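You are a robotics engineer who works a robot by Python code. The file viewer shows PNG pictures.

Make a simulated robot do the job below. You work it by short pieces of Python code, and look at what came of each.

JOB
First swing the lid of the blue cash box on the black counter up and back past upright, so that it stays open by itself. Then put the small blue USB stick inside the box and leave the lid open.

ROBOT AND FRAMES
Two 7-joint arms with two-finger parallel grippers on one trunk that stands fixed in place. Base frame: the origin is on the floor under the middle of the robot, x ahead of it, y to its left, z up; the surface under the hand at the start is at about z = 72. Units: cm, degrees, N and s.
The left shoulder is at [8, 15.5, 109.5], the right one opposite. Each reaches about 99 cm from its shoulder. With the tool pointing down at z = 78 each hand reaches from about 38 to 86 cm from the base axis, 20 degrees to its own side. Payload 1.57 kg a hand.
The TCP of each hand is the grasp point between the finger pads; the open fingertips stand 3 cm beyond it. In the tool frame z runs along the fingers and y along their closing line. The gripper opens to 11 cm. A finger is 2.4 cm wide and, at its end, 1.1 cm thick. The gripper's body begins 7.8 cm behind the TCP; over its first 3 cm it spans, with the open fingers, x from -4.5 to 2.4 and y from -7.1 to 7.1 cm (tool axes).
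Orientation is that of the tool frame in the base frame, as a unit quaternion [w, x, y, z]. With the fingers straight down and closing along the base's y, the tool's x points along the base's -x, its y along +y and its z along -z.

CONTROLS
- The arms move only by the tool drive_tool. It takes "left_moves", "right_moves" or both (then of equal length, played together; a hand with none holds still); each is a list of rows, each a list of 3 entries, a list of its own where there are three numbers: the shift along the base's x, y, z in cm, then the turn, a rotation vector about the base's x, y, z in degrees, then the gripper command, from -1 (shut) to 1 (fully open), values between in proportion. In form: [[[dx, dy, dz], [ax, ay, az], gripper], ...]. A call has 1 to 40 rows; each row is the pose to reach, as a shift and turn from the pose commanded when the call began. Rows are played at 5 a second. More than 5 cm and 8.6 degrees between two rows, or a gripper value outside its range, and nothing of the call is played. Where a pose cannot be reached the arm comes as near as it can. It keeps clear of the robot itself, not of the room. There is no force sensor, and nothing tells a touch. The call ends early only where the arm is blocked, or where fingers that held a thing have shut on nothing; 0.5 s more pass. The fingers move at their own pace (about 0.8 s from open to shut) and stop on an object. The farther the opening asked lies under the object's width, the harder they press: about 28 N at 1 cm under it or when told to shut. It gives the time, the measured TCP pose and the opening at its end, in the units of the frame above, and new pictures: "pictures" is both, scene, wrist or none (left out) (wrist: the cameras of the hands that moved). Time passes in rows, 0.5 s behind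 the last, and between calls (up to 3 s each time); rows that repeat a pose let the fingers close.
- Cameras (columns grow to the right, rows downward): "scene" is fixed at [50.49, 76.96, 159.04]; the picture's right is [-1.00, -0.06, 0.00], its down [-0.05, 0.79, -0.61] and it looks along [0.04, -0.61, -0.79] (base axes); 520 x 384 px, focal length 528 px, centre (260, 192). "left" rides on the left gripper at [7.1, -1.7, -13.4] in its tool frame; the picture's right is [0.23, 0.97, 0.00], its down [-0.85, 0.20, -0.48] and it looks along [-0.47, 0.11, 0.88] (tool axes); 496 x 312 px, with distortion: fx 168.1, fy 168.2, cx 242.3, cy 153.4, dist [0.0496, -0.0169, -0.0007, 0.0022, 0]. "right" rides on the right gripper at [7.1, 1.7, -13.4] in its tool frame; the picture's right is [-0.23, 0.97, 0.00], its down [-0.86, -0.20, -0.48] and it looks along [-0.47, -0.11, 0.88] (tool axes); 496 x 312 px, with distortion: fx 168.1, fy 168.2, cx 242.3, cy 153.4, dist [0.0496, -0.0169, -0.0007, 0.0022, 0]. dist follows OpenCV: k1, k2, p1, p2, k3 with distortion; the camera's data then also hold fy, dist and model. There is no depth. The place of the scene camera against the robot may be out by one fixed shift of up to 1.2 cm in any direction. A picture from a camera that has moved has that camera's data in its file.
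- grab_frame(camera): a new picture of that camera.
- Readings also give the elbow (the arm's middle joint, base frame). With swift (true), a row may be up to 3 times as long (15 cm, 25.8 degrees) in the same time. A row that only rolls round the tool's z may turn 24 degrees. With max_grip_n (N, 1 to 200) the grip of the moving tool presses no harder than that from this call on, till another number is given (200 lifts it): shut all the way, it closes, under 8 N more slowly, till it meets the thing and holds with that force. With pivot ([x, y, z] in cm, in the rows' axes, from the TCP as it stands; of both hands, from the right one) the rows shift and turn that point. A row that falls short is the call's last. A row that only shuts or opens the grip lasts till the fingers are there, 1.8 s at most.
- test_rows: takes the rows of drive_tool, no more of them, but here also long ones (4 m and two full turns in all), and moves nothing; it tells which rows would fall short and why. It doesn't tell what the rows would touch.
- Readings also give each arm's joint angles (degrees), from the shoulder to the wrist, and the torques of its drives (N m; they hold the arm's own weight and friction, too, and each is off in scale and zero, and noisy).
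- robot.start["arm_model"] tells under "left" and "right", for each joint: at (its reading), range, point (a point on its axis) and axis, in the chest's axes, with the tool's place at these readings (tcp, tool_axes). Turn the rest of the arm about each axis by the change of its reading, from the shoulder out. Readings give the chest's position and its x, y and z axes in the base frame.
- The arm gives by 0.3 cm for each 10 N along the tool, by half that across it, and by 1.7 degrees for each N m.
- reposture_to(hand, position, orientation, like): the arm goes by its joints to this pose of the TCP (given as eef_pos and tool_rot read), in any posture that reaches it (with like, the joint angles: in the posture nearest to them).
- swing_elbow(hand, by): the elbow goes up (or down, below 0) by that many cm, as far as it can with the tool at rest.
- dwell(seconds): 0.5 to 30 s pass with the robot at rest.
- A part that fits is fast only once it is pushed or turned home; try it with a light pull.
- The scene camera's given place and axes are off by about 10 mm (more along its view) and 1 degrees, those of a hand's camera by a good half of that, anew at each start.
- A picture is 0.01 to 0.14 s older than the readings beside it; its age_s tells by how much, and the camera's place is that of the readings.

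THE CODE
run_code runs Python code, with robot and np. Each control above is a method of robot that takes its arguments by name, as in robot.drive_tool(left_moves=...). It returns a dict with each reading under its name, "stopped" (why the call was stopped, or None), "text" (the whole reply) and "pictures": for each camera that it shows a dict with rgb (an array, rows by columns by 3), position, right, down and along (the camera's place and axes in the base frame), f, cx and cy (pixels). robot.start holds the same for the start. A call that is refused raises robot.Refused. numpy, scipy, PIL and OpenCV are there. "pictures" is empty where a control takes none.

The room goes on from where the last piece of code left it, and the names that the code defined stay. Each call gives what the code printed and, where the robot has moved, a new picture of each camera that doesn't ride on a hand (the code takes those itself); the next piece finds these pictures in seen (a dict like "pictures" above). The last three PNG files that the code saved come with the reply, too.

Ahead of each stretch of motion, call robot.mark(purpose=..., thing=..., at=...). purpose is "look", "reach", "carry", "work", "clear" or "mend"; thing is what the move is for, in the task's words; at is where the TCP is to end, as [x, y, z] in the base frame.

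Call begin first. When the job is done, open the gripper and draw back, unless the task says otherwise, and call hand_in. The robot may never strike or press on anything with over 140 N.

Request:
begin()

```text
The code runs in /workdir/runs/start0.
clock: 0.0
left_eef_pos: [33.56, 38.86, 113.55]
left_tool_rot: [-0.001, 0.0, 1.0, 0.0]
left_grip_width: 11.01
left_joint angles: [32.7, -10.0, -3.0, 118.6, -8.6, 66.2, -32.6]
left_joint torques: [-1.01, -8.67, 0.97, -7.63, -0.07, -0.02, 0.05]
left_elbow: [5.47, 20.33, 148.3]
right_eef_pos: [55.75, -2.19, 110.72]
right_tool_rot: [0.0, -0.001, 1.0, 0.0]
right_grip_width: 10.97
right_joint angles: [-20.3, 20.9, -0.6, 95.5, -9.2, 66.8, 23.6]
right_joint torques: [-4.48, -18.31, 2.84, -9.39, -0.08, 0.08, 0.12]
right_elbow: [24.7, -15.21, 145.27]
chest position: [8.14, 0.17, 109.42]
chest axes: [[1.0, 0.0004, -0.0024], [-0.0004, 1.0, -0.0006], [0.0024, 0.0006, 1.0]]
at 0 s; pictures: scene
```

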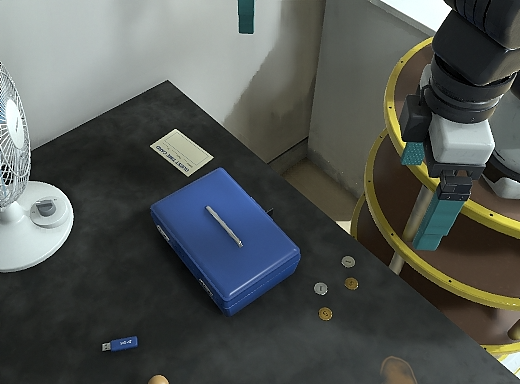

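```python
from PIL import Image
import cv2
print(robot.start.keys())
print(robot.start['arm_model'])
P={}
for c in ['scene','left','right']:
    r=robot.grab_frame(camera=c)
    p=r['pictures'][c]; P[c]=p
    print({k:v for k,v in p.items() if k!='rgb'})
    im=Image.fromarray(p['rgb']); im.resize((im.width*3,im.height*3),Image.LANCZOS).save(c+'.png')
```

```text
dict_keys(['stopped', 'text', 'clock', 'left_eef_pos', 'left_tool_rot', 'left_grip_width', 'left_joint angles', 'left_joint torques', 'left_elbow', 'right_eef_pos', 'right_tool_rot', 'right_grip_width', 'right_joint angles', 'right_joint torques', 'right_elbow', 'chest position', 'chest axes', 'pictures', 'arm_model'])
{'left': {'at': [32.74, -9.96, -3.02, 118.55, -8.64, 66.19, -32.59], 'range': [[-129.0, 129.0], [-84.0, 118.0], [-147.0, 147.0], [2.0, 147.0], [-164.0, 164.0], [-115.0, 115.0], [-172.0, 172.0]], 'point': [[-0.23, 13.05, -14.77], [-0.27, 15.43, 0.04], [-2.01, 16.18, 11.65], [-2.99, 20.23, 39.06], [6.58, 27.04, 38.09], [24.84, 38.71, 28.62], [24.86, 38.71, 21.62]], 'axis': [[-0.0024, 0.1587, 0.9873], [-0.5405, 0.8305, -0.1348], [0.1479, -0.0639, -0.9869], [-0.5834, 0.8002, -0.1392], [-0.7722, -0.4933, 0.4005], [-0.5389, 0.8424, -0.0015], [-0.0038, -0.0006, 1.0]], 'slides': [False, False, False, False, False, False, False], 'tcp': [24.93, 38.72, 4.32], 'tool_axes': [[-1.0, -0.0004, -0.0038], [-0.0004, 1.0, 0.0006], [0.0038, 0.0006, -1.0]]}, 'right': {'at': [-20.31, 20.93, -0.62, 95.52, -9.19, 66.78, 23.57], 'range': [[-129.0, 129.0], [-84.0, 118.0], [-147.0, 147.0], [2.0, 147.0], [-164.0, 164.0], [-115.0, 115.0], [-172.0, 172.0]], 'point': [[-0.23, -13.17, -14.79], [-0.27, -15.57, 0.02], [3.65, -15.89, 11.11], [16.18, -15.21, 35.83], [27.18, -11.08, 35.0], [47.14, -2.38, 25.79], [47.18, -2.37, 18.79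]], 'axis': [[0.0024, 0.1599, -0.9871], [-0.3475, 0.9258, 0.1492], [0.3328, -0.027, 0.9426], [-0.338, 0.9298, 0.1459], [0.8442, 0.3681, -0.3896], [-0.4001, 0.9165, -0.0012], [0.0051, 0.0009, -1.0]], 'slides': [False, False, False, False, False, False, False], 'tcp': [47.27, -2.36, 1.49], 'tool_axes': [[-1.0, -0.0002, -0.0051], [-0.0002, 1.0, 0.0009], [0.0051, 0.0009, -1.0]]}}
{'position': array([ 50.49,  76.96, 159.04]), 'right': array([-0.9983, -0.0583,  0.    ]), 'down': array([-0.0462,  0.7923, -0.6083]), 'along': array([ 0.0354, -0.6073, -0.7937]), 'f': 527.5, 'cx': 260.0, 'cy': 192.0, 'age_s': 0.098}
{'position': array([ 26.3 ,  37.31, 126.96]), 'right': array([-0.227 ,  0.9739, -0.0015]), 'down': array([0.8561, 0.2003, 0.4765]), 'along': array([ 0.4643,  0.1068, -0.8792]), 'f': 168.1, 'cx': 242.3, 'cy': 153.4, 'fy': 168.2, 'dist': array([ 0.0496, -0.0169, -0.0007,  0.0022,  0.    ]), 'model': 'radial', 'age_s': 0.044}
{'position': array([ 48.67,  -0.51, 124.03]), 'right': array([2.248e-01, 9.744e-01, 7.000e-04]), 'down': array([ 0.8549, -0.1976,  0.4796]), 'along': array([ 0.4675, -0.1073, -0.8774]), 'f': 168.1, 'cx': 242.3, 'cy': 153.4, 'fy': 168.2, 'dist': array([ 0.0496, -0.0169, -0.0007,  0.0022,  0.    ]), 'model': 'radial', 'age_s': 0.025}
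at 0 s; pictures: scene.png, left.png, right.png
```

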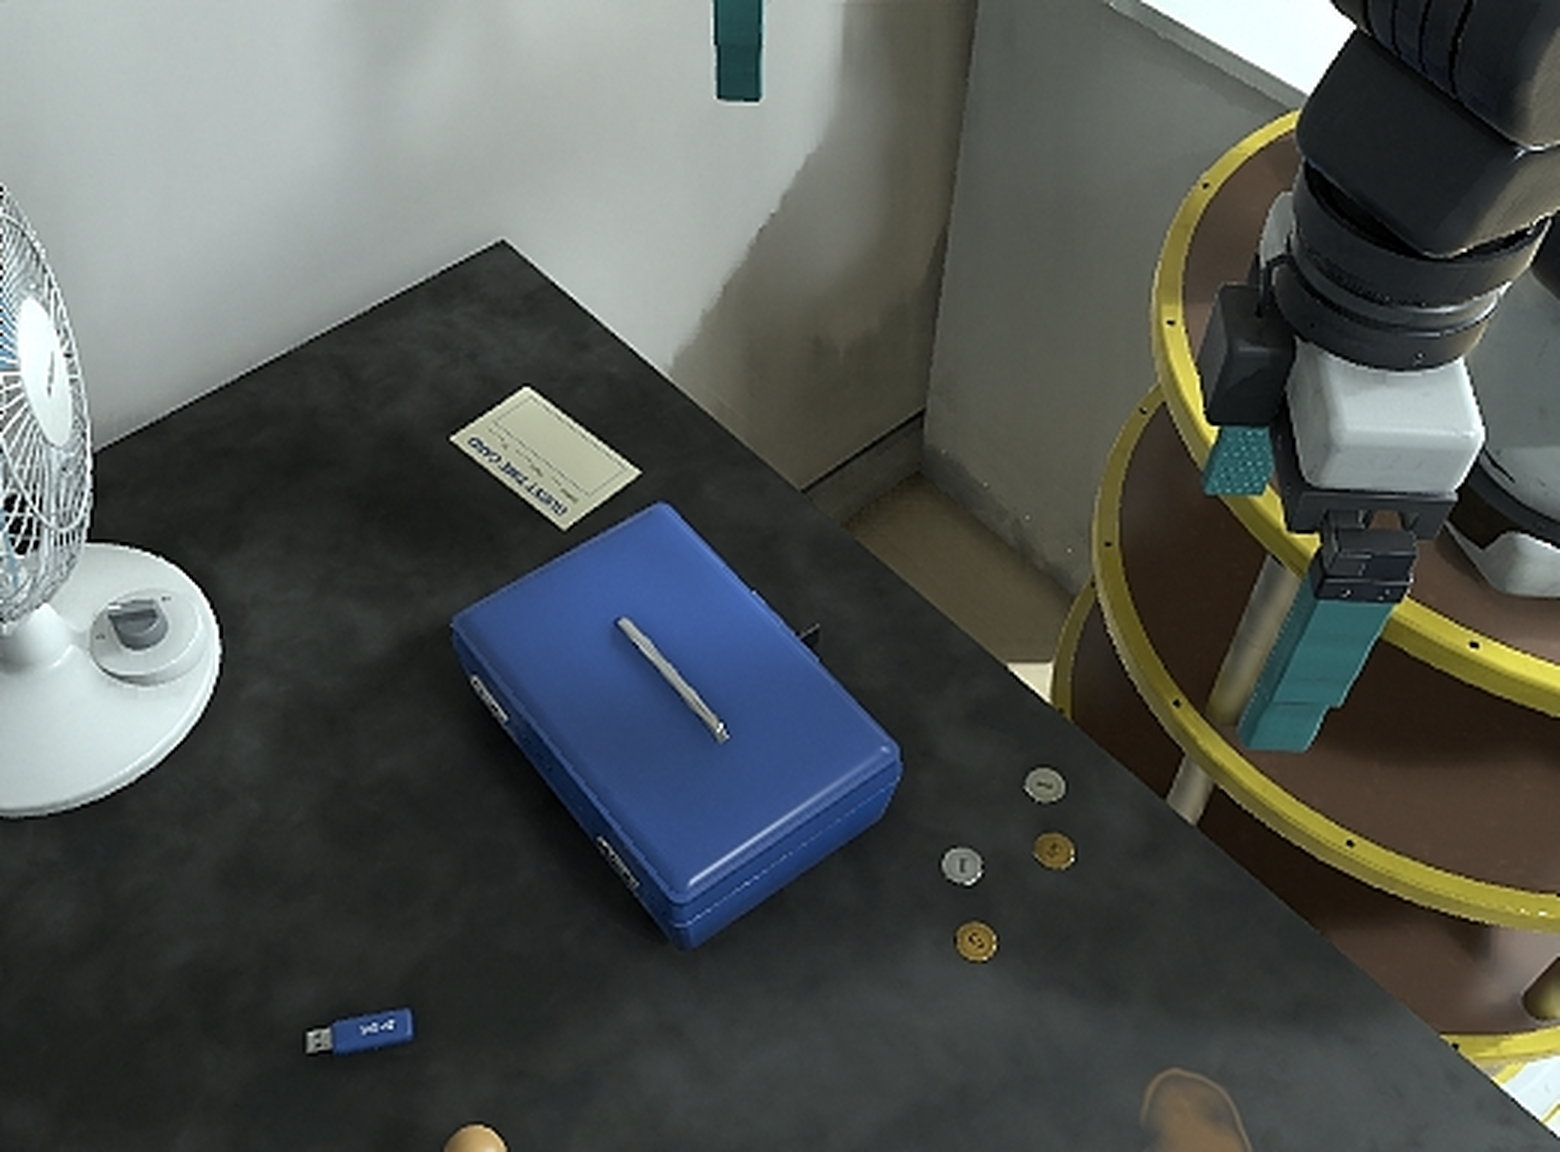

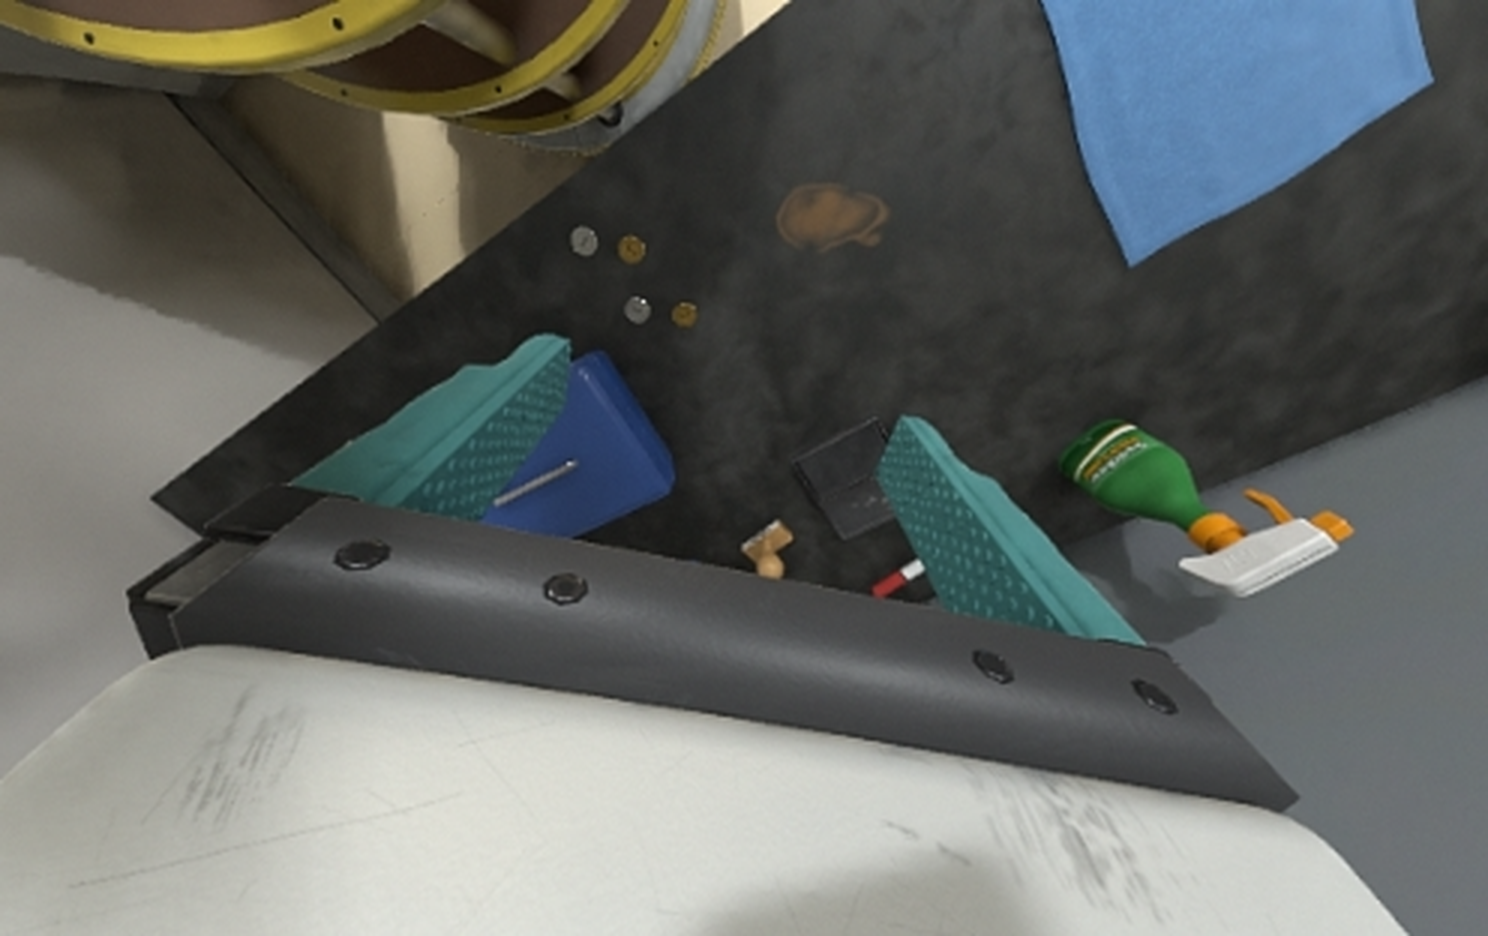

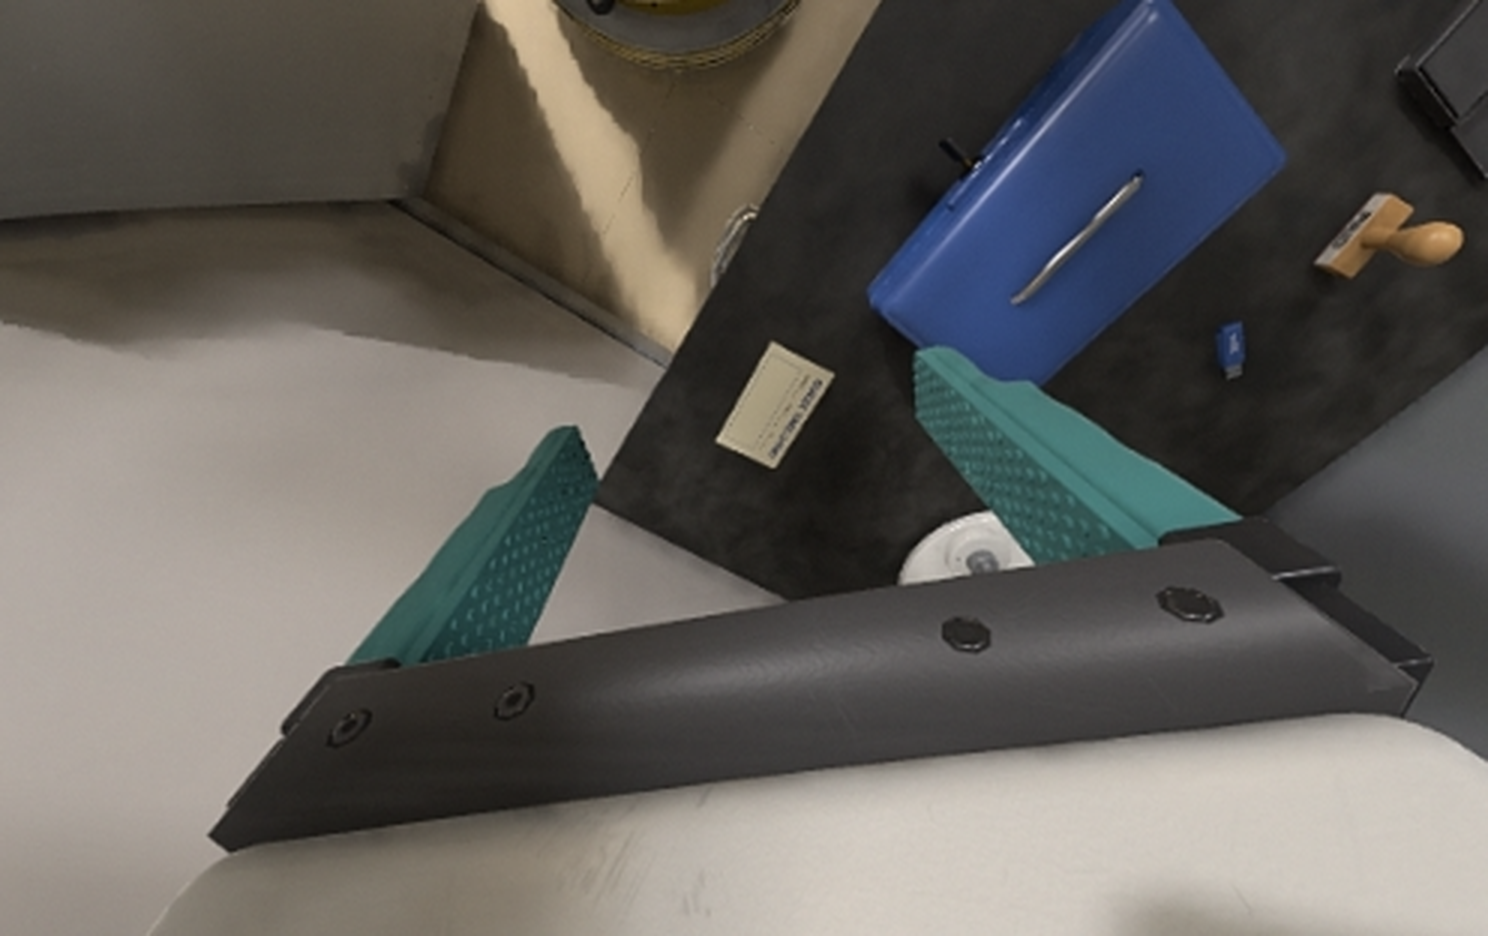

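```python
from scipy.spatial.transform import Rotation as Rot
from PIL import ImageDraw
def ray(p,u,v):
    if 'dist' in p:
        K=np.array([[p['f'],0,p['cx']],[0,p['fy'],p['cy']],[0,0,1]])
        x,y=cv2.undistortPoints(np.array([[[u,v]]],float),K,np.array(p['dist']))[0,0]
    else: x,y=(u-p['cx'])/p['f'],(v-p['cy'])/p['f']
    d=x*np.array(p['right'])+y*np.array(p['down'])+np.array(p['along'])
    return np.array(p['position'],float),d/np.linalg.norm(d)
def onz(p,u,v,z):
    o,d=ray(p,u,v); return o+d*(z-o[2])/d[2]
def tri(*obs):
    A=np.zeros((3,3));b=np.zeros(3);rs=[]
    for p,u,v in obs:
        o,d=ray(p,u,v);M=np.eye(3)-np.outer(d,d);A+=M;b+=M@o;rs.append((o,M))
    X=np.linalg.solve(A,b)
    return X.round(2),[round(float(np.linalg.norm(M@(X-o))),2) for o,M in rs]
def proj(p,X):
    d=np.array(X,float)-p['position']; z=d@p['along']; x=d@p['right']/z; y=d@p['down']/z
    if 'dist' in p:
        k1,k2,p1,p2,k3=p['dist'];r=x*x+y*y;s=1+k1*r+k2*r*r+k3*r**3
        x,y=x*s+2*p1*x*y+p2*(r+2*x*x),y*s+p1*(r+2*y*y)+2*p2*x*y
    return np.array([p['f']*x+p['cx'],p.get('fy',p['f'])*y+p['cy']])
def crop(p,box,s,name,gamma=1,pts=(),grid=10):
    a=(255*(p['rgb']/255.)**gamma).astype(np.uint8)
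    im=Image.fromarray(a).crop(box).resize(((box[2]-box[0])*s,(box[3]-box[1])*s),Image.BICUBIC)
    d=ImageDraw.Draw(im)
    for u in range((box[0]//grid+1)*grid,box[2],grid):
        x=(u+.5-box[0])*s; d.line([x,0,x,8],fill='yellow'); d.text((x+2,8),str(u),fill='yellow')
    for v in range((box[1]//grid+1)*grid,box[3],grid):
        y=(v+.5-box[1])*s; d.line([0,y,8,y],fill='yellow'); d.text((10,y-5),str(v),fill='yellow')
    for X in pts:
        u,v=proj(p,X); x=(u+.5-box[0])*s;y=(v+.5-box[1])*s
        d.ellipse([x-3,y-3,x+3,y+3],outline='red')
    im.save(name)
crop(P['scene'],(140,155,320,325),7,'a.png',.7)
crop(P['right'],(280,0,440,140),8,'b.png',.7)
crop(P['left'],(150,70,310,200),8,'c.png',.7)
```

```text
at 0 s; pictures: a.png, b.png, c.png
```

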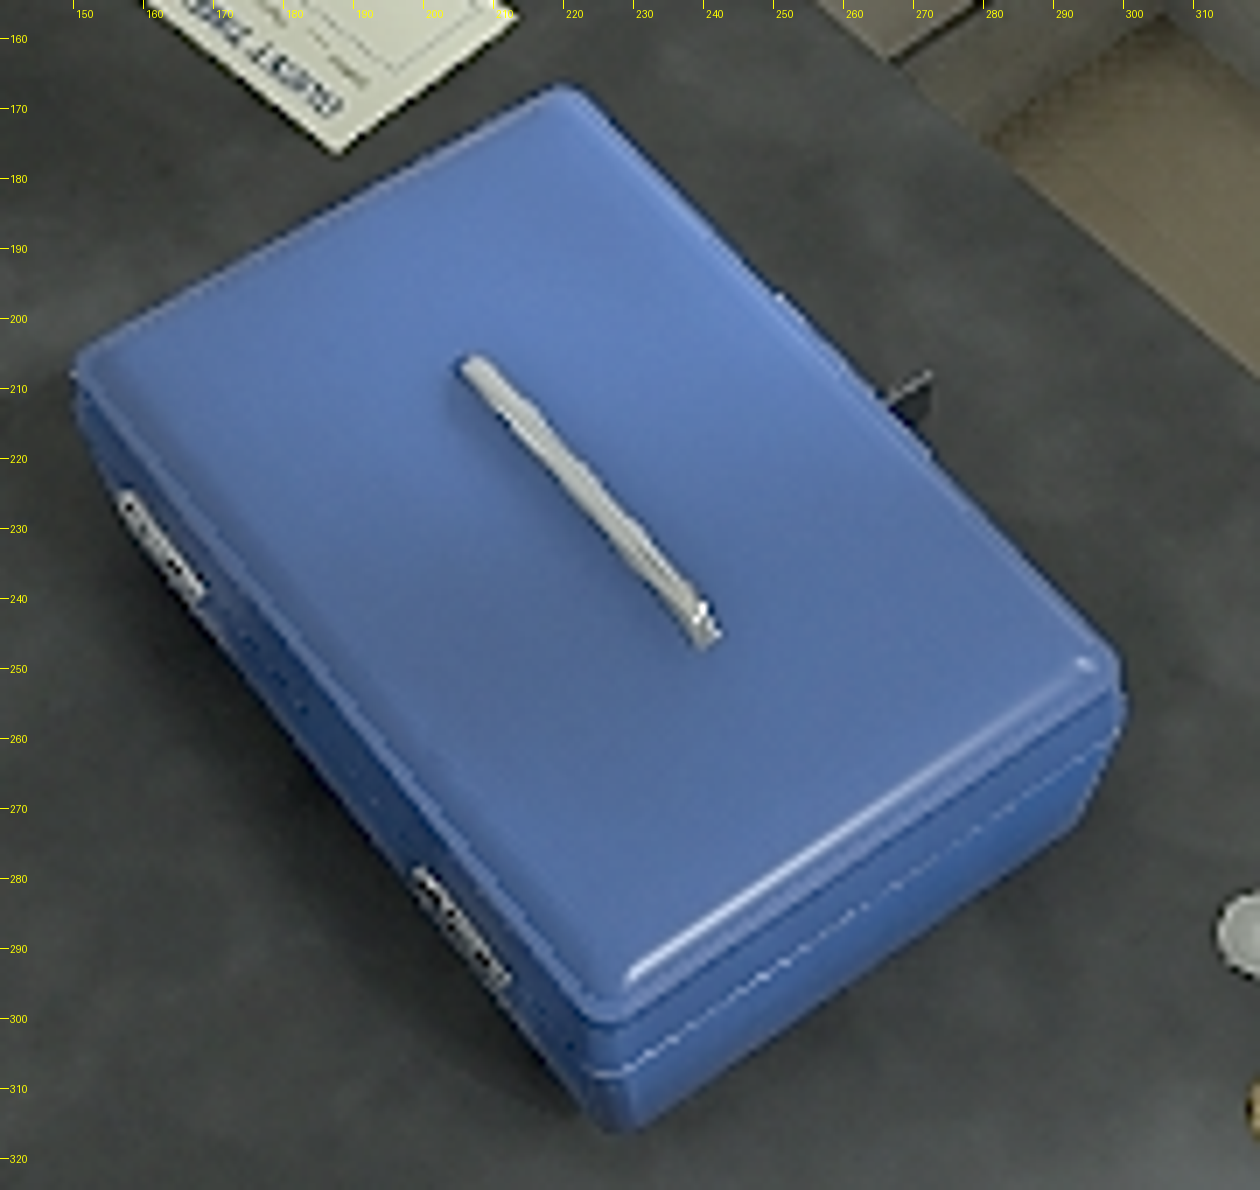

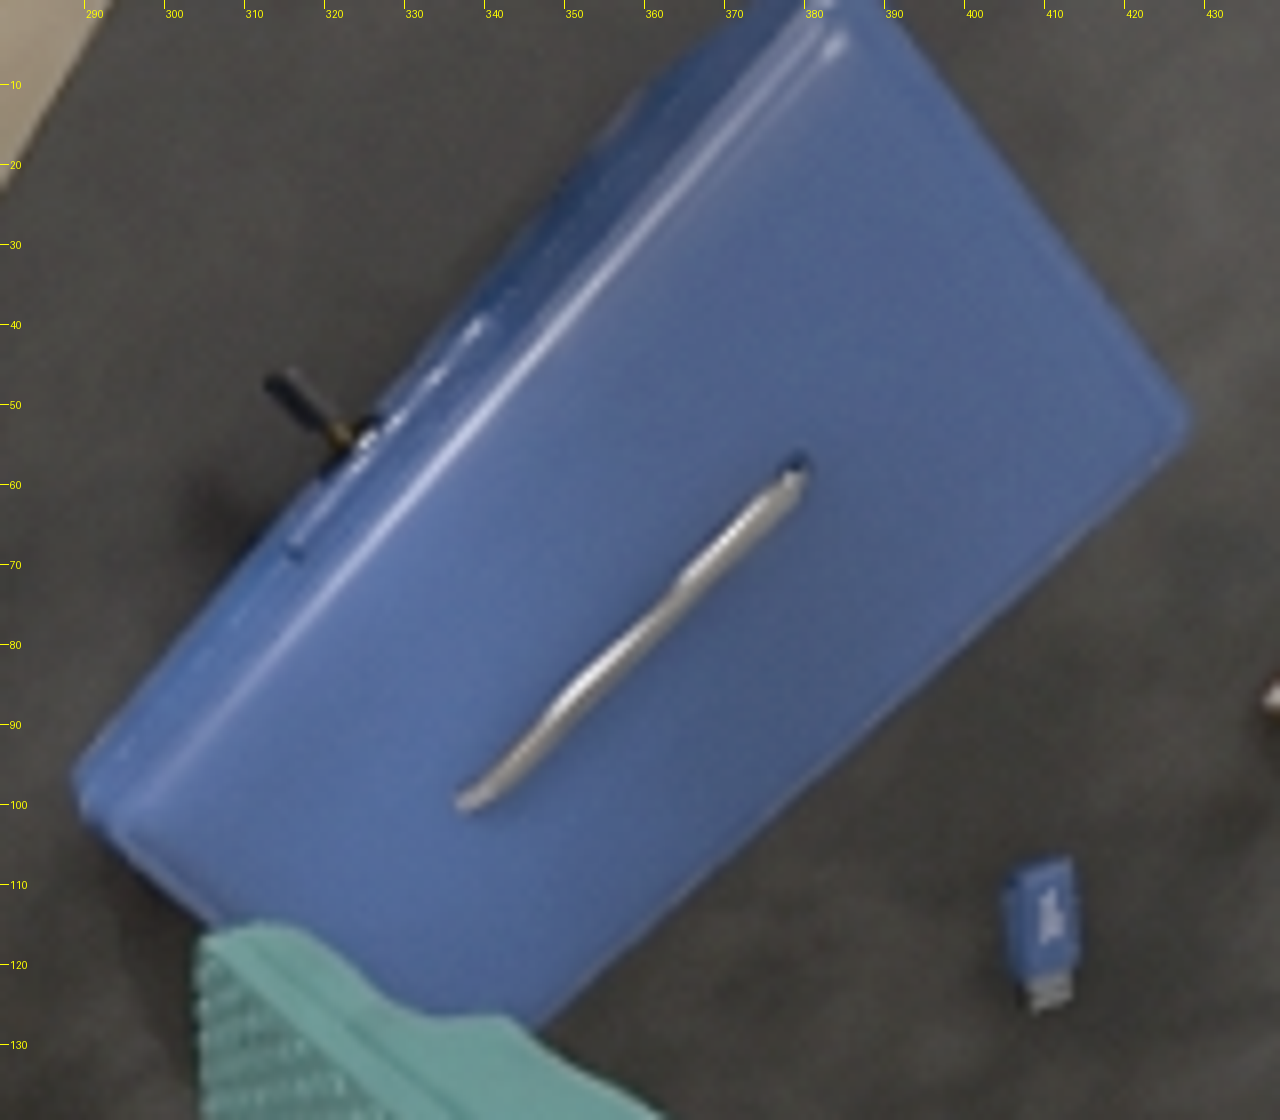

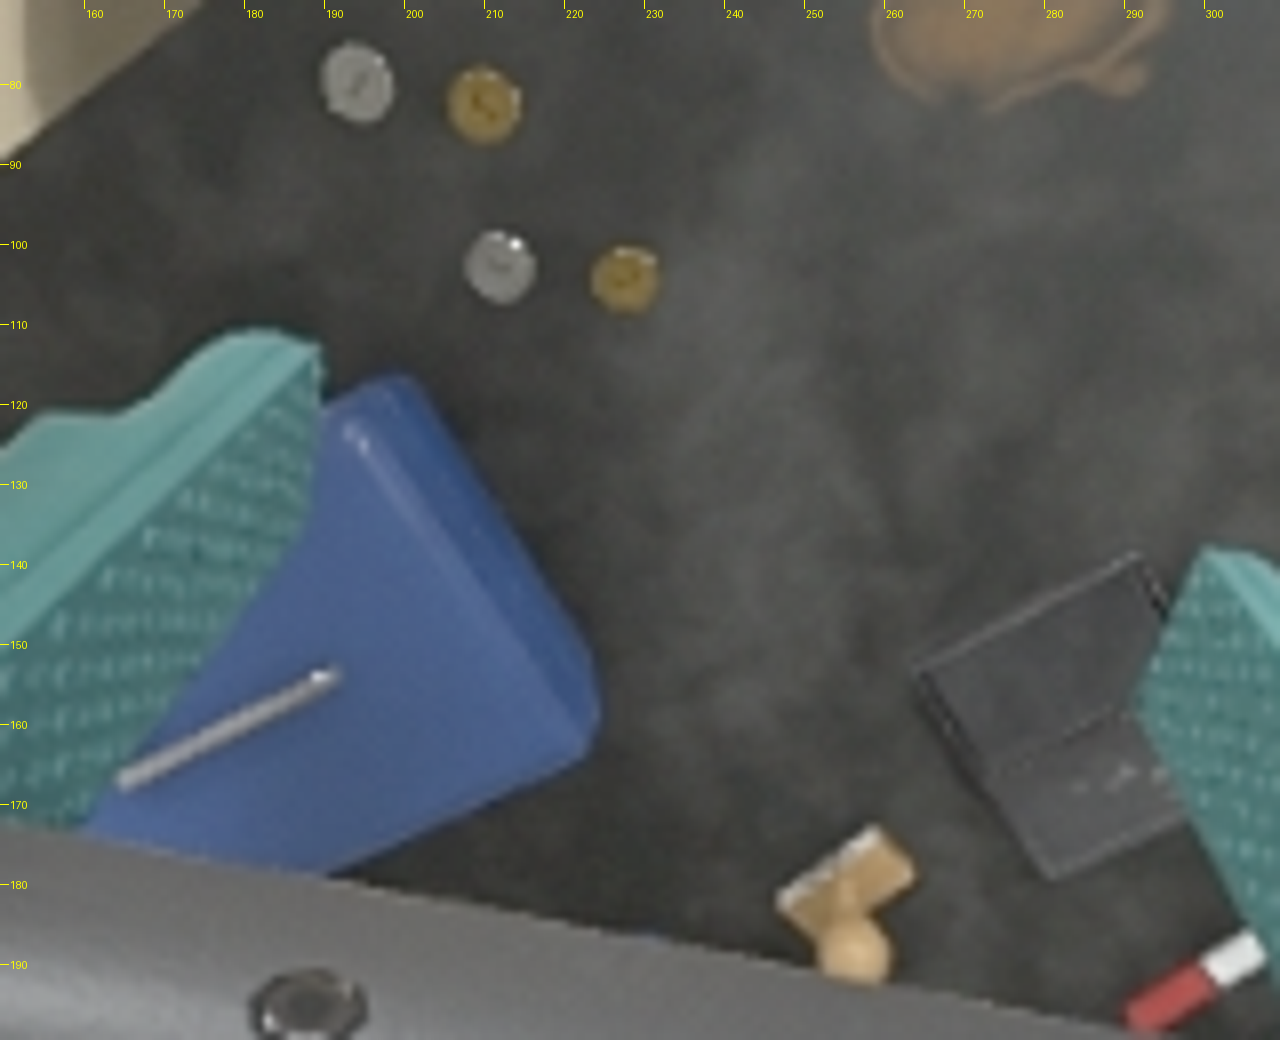

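```python
S,L,R=P['scene'],P['left'],P['right']
def q(x,y): return (x/3-.5,y/3-.5)
print('coins')
for a,b in [((1045,785),(194.2,79.7)),((1054,850),(210,82.5)),((962,865),(212,102.8)),((976,941),(227.8,104.2))]:
    print(tri((S,*q(*a)),(L,*b)))
print('card')
for a,b in [((527,386),(716,439)),((642,471),(773,341)),((566,530),(835,374)),((447,438),(773,469))]:
    print(tri((S,*q(*a)),(R,*q(*b))))
print('corner',tri((S,*q(503,239)),(L,*q(150,497))))
print('usb end',tri((S,*q(305,1042)),(R,411,125.3)),tri((S,*q(412,1024)),(R,410,107)))
print('handle ends',tri((S,240.5,245),(R,379,58),(L,191.5,153.7)),tri((S,206,207),(R,337,100),(L,164.5,167.3)))
print('lid corner back-left',tri((S,226,300),(R,428.5,52),(L,223,163)))
print('lid front right',tri((S,220,167),(R,293,103)))
print('key',tri((S,272.5,208),(R,316,45.5)))
print('lip',tri((S,251,197),(R,316,68)),tri((S,272,219),(R,340,39)))
print('stamp',tri((S,*q(476,1153)),(R,*q(1437,243)),(L,256,189)))
```

```text
coins
(array([35.56, 22.56, 65.82]), [0.47, 0.47])
(array([35.19, 27.82, 66.49]), [0.57, 0.57])
(array([41.3 , 29.47, 66.98]), [0.48, 0.48])
(array([40.47, 34.91, 67.45]), [0.55, 0.55])
card
(array([74.62, -7.98, 70.46]), [0.66, 0.66])
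(array([64.52,  0.76, 71.23]), [0.73, 0.73])
(array([69.46,  6.66, 71.25]), [0.59, 0.59])
(array([79.9 , -2.11, 70.64]), [0.51, 0.51])
corner (array([ 81.49, -30.96,  66.43]), [0.62, 0.62])
usb end (array([78.38, 45.63, 73.31]), [0.53, 0.53]) (array([72.53, 44.2 , 73.14]), [0.67, 0.67])
handle ends (array([55.7 , 28.14, 80.12]), [1.07, 0.74, 1.14]) (array([62.92, 19.98, 79.78]), [0.97, 0.7, 1.14])
lid corner back-left (array([57.19, 38.52, 79.63]), [1.14, 0.86, 1.16])
lid front right (array([61.72, 10.14, 79.  ]), [0.62, 0.62])
key (array([50.7 , 17.13, 75.9 ]), [0.85, 0.85])
lip (array([55.08, 16.34, 77.99]), [0.68, 0.68]) (array([50.67, 21.37, 78.29]), [0.83, 0.83])
stamp (array([66.24, 52.44, 78.77]), [0.96, 0.9, 1.23])
at 0 s; pictures: none, as the robot has not moved
```

```python
def Rq(qq): return Rot.from_quat([qq[1],qq[2],qq[3],qq[0]])
st=robot.start
def tips(st,h,w=None,th=1.1):
    w=st[h+'_grip_width'] if w is None else w
    Rm=Rq(st[h+'_tool_rot']); t=np.array(st[h+'_eef_pos'])
    return [t+Rm.apply([x,s*(w/2+e),3]) for s in(-1,1) for e in (0,th) for x in(-1.2,1.2)]
crop(S,(385,130,475,260),8,'a.png',.7,tips(st,'left'))
crop(S,(225,0,275,50),10,'b1.png',.7,tips(st,'right'))
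crop(L,(160,95,330,185),7,'c1.png',.7,tips(st,'left'))
crop(R,(165,95,335,185),7,'c2.png',.7,tips(st,'right'))
a=Image.open('c1.png');b=Image.open('c2.png');c=Image.new('RGB',(a.width,a.height*2));c.paste(a,(0,0));c.paste(b,(0,a.height));c.save('c.png')
Image.open('a.png').save('a.png');Image.open('b1.png').save('b.png')
```

```text
at 0 s; pictures: c.png, a.png, b.png
```

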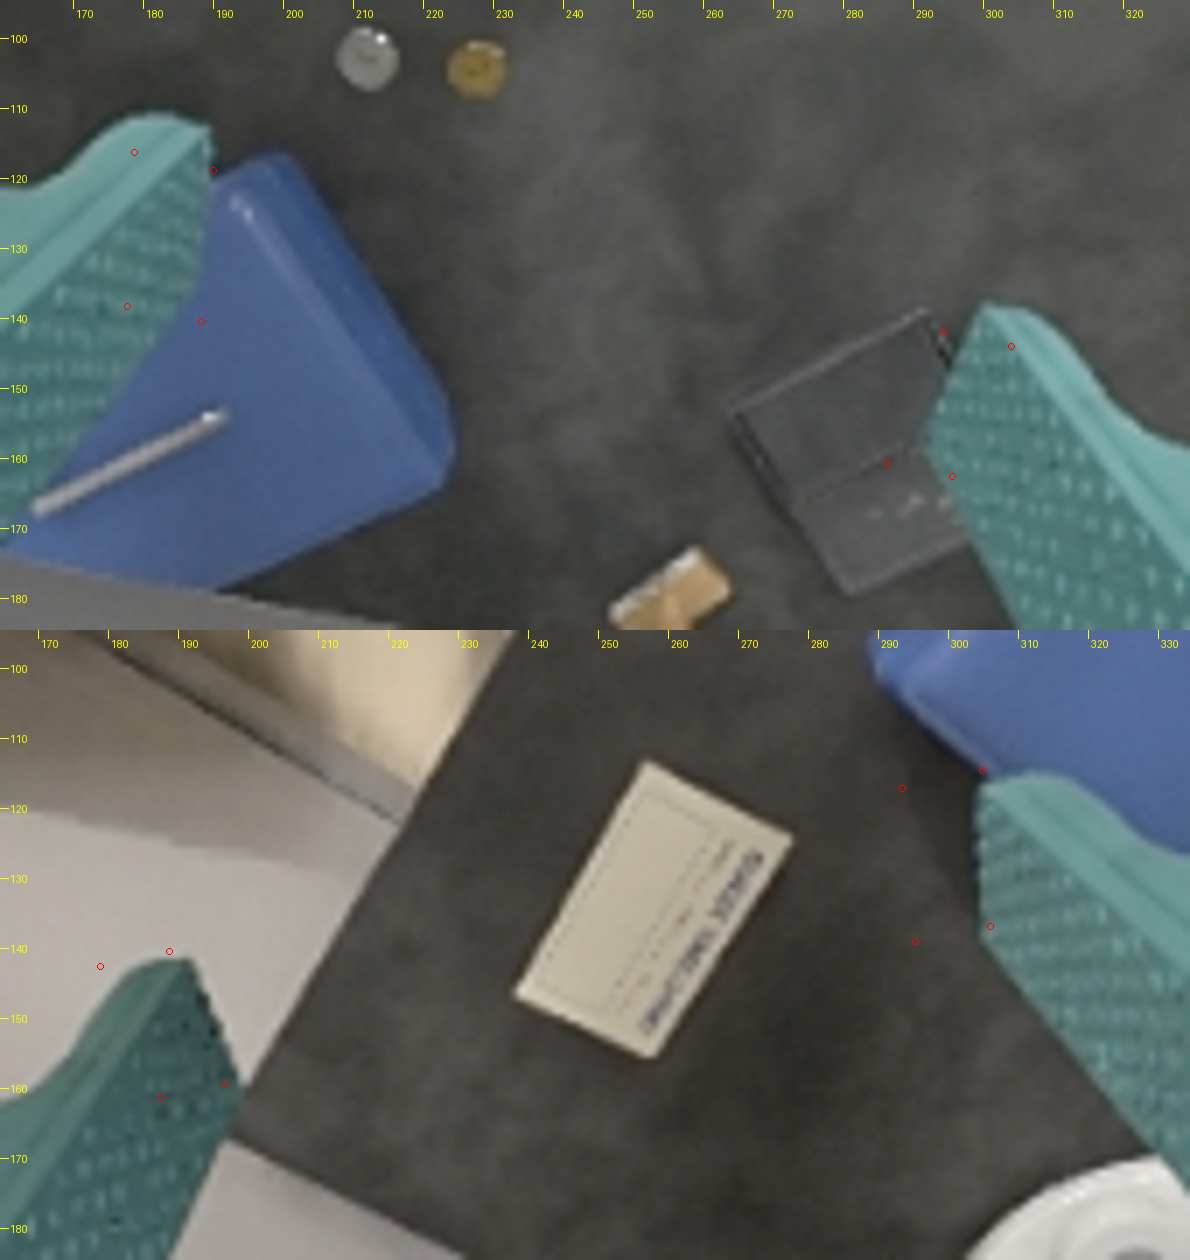

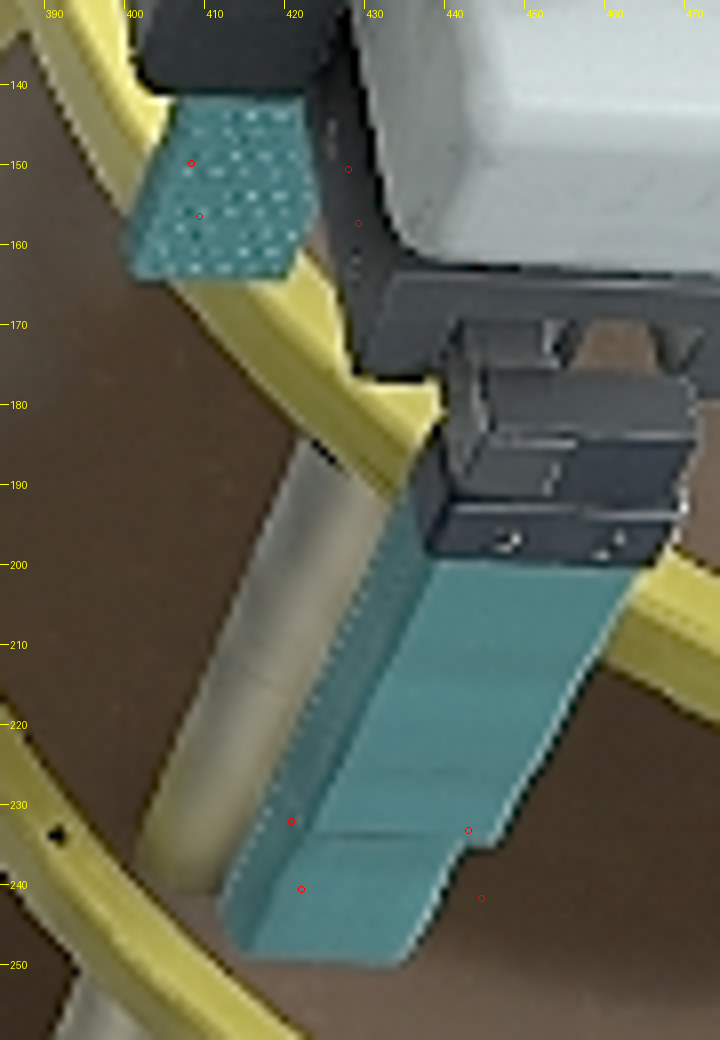

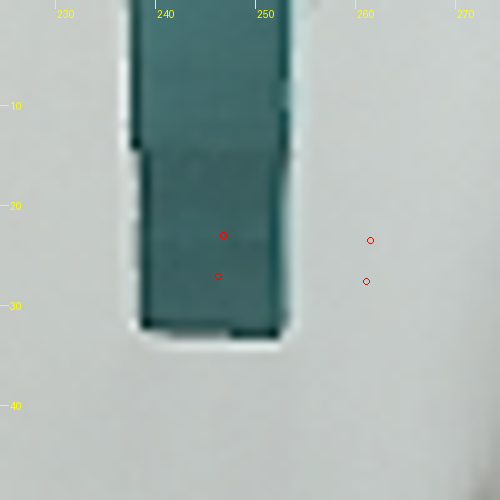

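```python
from scipy.optimize import least_squares
def corr(p,c):
    # c: shift (camera axes, cm) and rotation (camera axes, deg)
    M=np.array([p['right'],p['down'],p['along']]).T
    M2=M@Rot.from_rotvec(np.radians(c[3:6])).as_matrix()
    o=dict(p);o['position']=np.array(p['position'])+M@c[:3];o['right'],o['down'],o['along']=M2.T
    return o
views={'S':('scene',S),'L':('left',L),'R':('right',R)}
pts={}
for i,(a,b) in enumerate([((1045,785),(194.2,79.7)),((1054,850),(210,82.5)),((962,865),(212,102.8)),((976,941),(227.8,104.2))]):
    pts['coin%d'%i]=({'S':q(*a),'L':b},0.2)
for i,(a,b) in enumerate([((527,386),(238,146.5)),((642,471),(257,113)),((566,530),(278,124.2)),((447,438),(257.5,156))]):
    pts['card%d'%i]=({'S':q(*a),'R':b},0.05)
pts['corner']=({'S':q(503,239),'L':q(150,497)},0)
pts['usb0']=({'S':q(305,1042),'R':(411,125.3)},0.6)
pts['usb1']=({'S':q(412,1024),'R':(410,107)},0.8)
pts['hL']=({'S':(240.5,245),'R':(379,58),'L':(191.5,153.7)},None)
pts['key']=({'S':(272.5,208),'R':(316,45.5)},None)
pts['lip0']=({'S':(251,197),'R':(316,68)},None)
pts['stamp']=({'S':q(476,1155),'R':q(1438,243),'L':(256,189)},None)
# finger observations: view, hand, state, side, x sign, outer?, pixel
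fo=[('L','left',st,-1,1,0,(189.5,112.3)),('L','left',st,-1,-1,0,(187.5,135)),('L','left',st,1,1,0,(300,138)),('L','left',st,1,-1,0,(291,157.5)),
('R','right',st,-1,1,0,(191.7,141.3)),('R','right',st,-1,-1,0,(199.5,160.5)),('R','right',st,1,1,0,(304,116.5)),('R','right',st,1,-1,0,(304.5,138.5)),
('S','left',st,-1,-1,0,(401,164.3)),('S','left',st,-1,1,0,(420.5,164.8)),('S','left',st,1,-1,1,(414.5,249.3)),('S','left',st,1,1,1,(434.5,250.3)),('S','left',st,1,-1,0,(411.5,243)),
('S','right',st,1,-1,1,(238.5,32.6)),('S','right',st,1,1,1,(252.7,33.3))]
ci={'scene':0,'left':6,'right':12}
def BA():
    names=list(pts)
    X0=[tri(*[(views[k][1],*uv) for k,uv in pts[n][0].items()])[0] for n in names]
    def res(x):
        V={k:corr(p,x[ci[c]:ci[c]+6]) for k,(c,p) in views.items()}
        r=list(x[0:3]/1.0)+list(x[3:6]/.8)+list(x[6:9]/.45)+list(x[9:12]/.45)+list(x[12:15]/.45)+list(x[15:18]/.45)
        zt,dz,dw,hw,th=x[18:23]
        r+=[(zt-72)/1.5,dz/.3,dw/.2,(hw-1.2)/.1,(th-1.0)/.3]
        for v,h,s,sd,sx,o,uv in fo:
            X=np.array(s[h+'_eef_pos'])+Rq(s[h+'_tool_rot']).apply([sx*hw,sd*(s[h+'_grip_width']/2+dw+o*th),3+dz])
            r+=list((proj(V[v],X)-uv)/1.)
        for i,n in enumerate(names):
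            X=x[23+3*i:26+3*i]
            for k,uv in pts[n][0].items(): r+=list((proj(V[k],X)-uv)/.6)
            if pts[n][1] is not None: r.append((X[2]-zt-pts[n][1])/.1)
        return np.array(r)
    x0=np.r_[np.zeros(18),72,0,0,1.2,1,np.ravel(X0)]
    s=least_squares(res,x0,loss='soft_l1');x=s.x
    sd=np.sqrt(np.diag(np.linalg.inv(s.jac.T@s.jac)))
    print('cost',s.cost,len(s.fun),'max',np.abs(s.fun).max());print(x[:18].reshape(3,6).round(2),x[18:23].round(2),sd[18].round(2))
    for i,n in enumerate(names): print(n,x[23+3*i:26+3*i].round(2),sd[23+3*i:26+3*i].round(2))
    return {c:x[i:i+6] for c,i in ci.items()},x[18]
C,zt=BA()
S2,L2,R2=corr(S,C['scene']),corr(L,C['left']),corr(R,C['right'])
print('handle ends',tri((S2,206,207),(R2,337,100),(L2,164.5,167.3)))
print('lid corner back-left',tri((S2,226,300),(R2,428.5,52),(L2,223,163)))
print('lid front right',tri((S2,220,167),(R2,293,103)))
print('lip',tri((S2,272,219),(R2,340,39)))
```

```text
cost 8.858900635645409 128 max 1.301505543535825
[[ 0.11 -0.55  0.3   0.42  0.91 -0.36]
 [-0.26  0.44  0.36 -0.27  0.02 -0.16]
 [-0.46  0.02  0.42  0.06 -0.46 -0.18]] [72.38 -0.16  0.16  1.18  0.84] 0.54
coin0 [35.12 24.42 72.57] [0.22 0.22 0.55]
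coin1 [34.79 29.01 72.58] [0.22 0.2  0.55]
coin2 [40.45 30.4  72.58] [0.21 0.2  0.55]
coin3 [39.71 35.33 72.58] [0.21 0.19 0.55]
card0 [73.01 -8.45 72.41] [0.31 0.36 0.56]
card1 [63.28 -0.23 72.44] [0.26 0.28 0.55]
card2 [68.12  5.61 72.43] [0.28 0.26 0.55]
card3 [78.11 -2.67 72.41] [0.34 0.34 0.55]
corner [ 77.6  -25.22  72.38] [0.35 0.49 0.55]
usb0 [77.39 43.96 73.03] [0.39 0.2  0.56]
usb1 [71.6  42.57 73.16] [0.35 0.19 0.55]
hL [55.23 27.28 80.74] [0.2  0.16 0.42]
key [49.85 15.84 76.56] [0.2  0.17 0.46]
lip0 [54.17 15.04 78.67] [0.21 0.17 0.44]
stamp [65.66 51.43 79.16] [0.31 0.18 0.54]
handle ends (array([62.3 , 19.29, 80.58]), [0.16, 0.11, 0.2])
lid corner back-left (array([56.71, 37.59, 80.16]), [0.05, 0.1, 0.06])
lid front right (array([60.65,  8.98, 79.93]), [0.02, 0.02])
lip (array([49.84, 20.01, 78.79]), [0.04, 0.04])
at 0 s; pictures: none, as the robot has not moved
```

```python
B0=np.array([58.7,23.28,0]); ang=np.radians(41.5)
def setbox(b,a):
    global B0,ang,N,U,Z
    B0=np.array([b[0],b[1],0.]);ang=a;N=np.array([np.cos(a),np.sin(a),0]);U=np.array([-np.sin(a),np.cos(a),0]);Z=np.array([0,0,1.])
setbox(B0,ang)
def W(n,u,z): return B0+n*N+u*U+z*Z
def Bx(X): d=np.array(X)-B0; return np.array([d@N,d@U,d[2]]).round(2)
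def onplane(p,uv,nrm,X0):
    o,d=ray(p,*uv); return o+d*((X0-o)@nrm)/(d@nrm)
print('bottom left side',[Bx(onz(S2,*uv,zt)) for uv in [(233,315),(292,274)]])
for uu in (12.3,12.5):
  print('seam',[Bx(onplane(S2,uv,U,W(0,uu,0))) for uv in [(231,306.5),(262,284),(296,261)]])
print('hinges',[Bx(onz(S2,*uv,78)) for uv in [(157,225),(168.5,240),(199.5,279),(212,295)]])
print('handle mid',Bx(onplane(S2,(223,223.5),N,W(0,0,0))),Bx(onplane(R2,(358,80),N,W(0,0,0))))
print('front edge',[Bx(onz(S2,*q(*uv),zt)) for uv in [(503,239),(1060,712),(1560,1150)]])
print('back edge',[onz(R2,*q(*uv),zt).round(1) for uv in [(1275,508),(1487,350)]],[onz(L2,*q(*uv),zt).round(1) for uv in [(1070,545),(1487,378)]])
print('fan',onz(S2,*q(30,670),76).round(1),[onz(S2,*q(60,375),z).round(1) for z in (95,100,105)])

cmd={h:[np.array(st[h+'_eef_pos'],float),Rq(st[h+'_tool_rot']),1.0] for h in('left','right')}
def G(w): return float(np.clip(w/5.5-1,-1,1))
def frame(zv,yv):
    zv=np.array(zv,float);zv/=np.linalg.norm(zv);yv=np.array(yv,float);yv-=zv*(yv@zv);yv/=np.linalg.norm(yv)
    return Rot.from_matrix(np.array([np.cross(yv,zv),yv,zv]).T)
def rows_of(h,poses):
    p0,r0,_=cmd[h]
    return [[(p-p0).tolist(),np.degrees((r*r0.inv()).as_rotvec()).tolist(),float(g)] for p,r,g in poses]
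def leanR(yaw,lean):
    a=np.radians(yaw);l=np.radians(lean);d=np.array([np.cos(a),np.sin(a),0])
    return frame(d*np.sin(l)-Z*np.cos(l),[-np.sin(a),np.cos(a),0])
def pitchR(phi):
    f=np.radians(phi);return frame(N*np.cos(f)-Z*np.sin(f),N*np.sin(f)+Z*np.cos(f))
def tipPose(n,u,z,phi,w):
    r=pitchR(phi);return (W(n,u,z)-r.apply([0,-w/2,3]),r,G(w))
for lean in (0,10,20):
    r=leanR(13.5,lean);p=np.array([73.7,43.1,72.8])-r.apply([0,0,3])
    print(lean,robot.test_rows(left_moves=rows_of('left',[(p+[0,0,8],r,0),(p,r,0)]))['text'])
for phi in (25,35,45):
    print(phi,robot.test_rows(right_moves=rows_of('right',[tipPose(-14,2.3,81,phi,5.5),tipPose(-8.6,2.3,77.3,phi,5.5),tipPose(-4,2.3,85,50,5.5),tipPose(1.5,2.3,90,70,5.5),tipPose(9,2.3,92,95,5.5),tipPose(12,2.3,92,100,5.5),tipPose(12,2.3,100,100,5.5)]))['text'])
```

```text
bottom left side [array([ 6.7 , 11.82, 72.38]), array([-6.83, 12.  , 72.38])]
seam [array([ 7.33, 12.3 , 77.36]), array([ 0.68, 12.3 , 77.6 ]), array([-7.11, 12.3 , 77.23])]
seam [array([ 7.46, 12.5 , 77.86]), array([ 0.85, 12.5 , 78.1 ]), array([-6.89, 12.5 , 77.73])]
hinges [array([ 8.56, -9.02, 78.  ]), array([ 8.65, -4.93, 78.  ]), array([ 8.72,  5.09, 78.  ]), array([ 8.77,  8.89, 78.  ])]
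handle mid [ 0.    0.18 81.45] [0.000e+00 1.000e-02 8.101e+01]
front edge [array([-17.97, -48.81,  72.38]), array([-21.63,  13.07,  72.38]), array([-23.17,  50.28,  72.38])]
back edge [array([96. , 52.6, 72.4]), array([80.3, 68.2, 72.4])] [array([57.8, 90.6, 72.4]), array([ 26.9, 121.7,  72.4])]
fan [99.4 22.2 76. ] [array([93.5, 14.7, 95. ]), array([ 90.1,  19.5, 100. ]), array([ 86.7,  24.3, 105. ])]
0 every row is in reach
10 every row is in reach
20 every row is in reach
25 right hand would fall short: row 2, 5, 6, 7 (row 2: the arm would meet the robot's body; short by 5.6 cm and 0.0 degrees; no clear posture reaches the last pose from here)
35 right hand would fall short: row 5, 6, 7 (row 5: the arm is stretched; short by 1.9 cm and 5.0 degrees; no clear posture reaches the last pose from here)
45 right hand would fall short: row 5, 6, 7 (row 5: the arm is stretched; short by 1.9 cm and 5.0 degrees; no clear posture reaches the last pose from here)
at 0 s; pictures: scene
```

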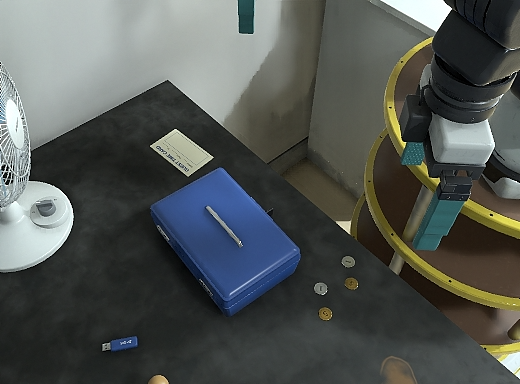

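```python
HN,HZ,RL=8.7,77.9,17.1
def lidPose(th,phi,ov,w,u=2.3,m=0):
    t=np.radians(th);f=np.radians(phi)
    n=HN-RL*np.cos(t)+m*np.sin(t);z=HZ+RL*np.sin(t)+m*np.cos(t)
    return tipPose(n+ov*np.cos(f),u,z-ov*np.sin(f),phi,w)
for th,phi,w in [(90,85,4),(100,85,4),(100,80,4),(105,80,4),(110,80,4),(110,75,4),(115,75,4)]:
    e=lidPose(th,phi,3.5,w)
    print(th,phi,e[0].round(1),robot.test_rows(right_moves=rows_of('right',[tipPose(-14,2.3,81,38,5.5),tipPose(-8.6,2.3,77.3,38,5.5),lidPose(30,45,2.5,5),lidPose(60,62,3,4),e,(e[0]-e[1].apply([0,0,6]),e[1],e[2])]))['text'])
crop(S2,(90,320,150,365),16,'a.png',.7,grid=5)
crop(R2,(395,97,425,135),24,'b.png',.7,grid=5)
```

```text
90 85 [65.2 32.1 94.7] every row is in reach
100 85 [67.4 34.1 94.4] right hand would fall short: row 5, 6 (row 5: the arm is stretched; short by 0.7 cm and 1.0 degrees; no clear posture reaches the last pose from here; it does with the tool turned by [30.0, -2.0, 2.0] degrees about the base axes)
100 80 [67.5 34.1 94.6] every row is in reach
105 80 [68.5 35.1 94.3] right hand would fall short: row 5, 6 (row 5: the arm is stretched; short by 0.5 cm and 1.0 degrees; no clear posture reaches the last pose from here; it does with the tool turned by [10.0, -11.0, 0.0] degrees about the base axes)
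110 80 [69.6 36.  93.8] right hand would fall short: row 5, 6 (row 5: the arm is stretched; short by 1.2 cm and 2.0 degrees; no clear posture reaches the last pose from here; it does with the tool turned by [30.0, -2.0, 4.0] degrees about the base axes)
110 75 [69.6 36.  94. ] every row is in reach
115 75 [70.6 36.9 93.4] right hand would fall short: row 5, 6 (row 5: the arm is stretched; short by 1.0 cm and 1.0 degrees; no clear posture reaches the last pose from here; it does with the tool turned by [10.0, -11.0, 0.0] degrees about the base axes)
at 0 s; pictures: scene, a.png, b.png
```

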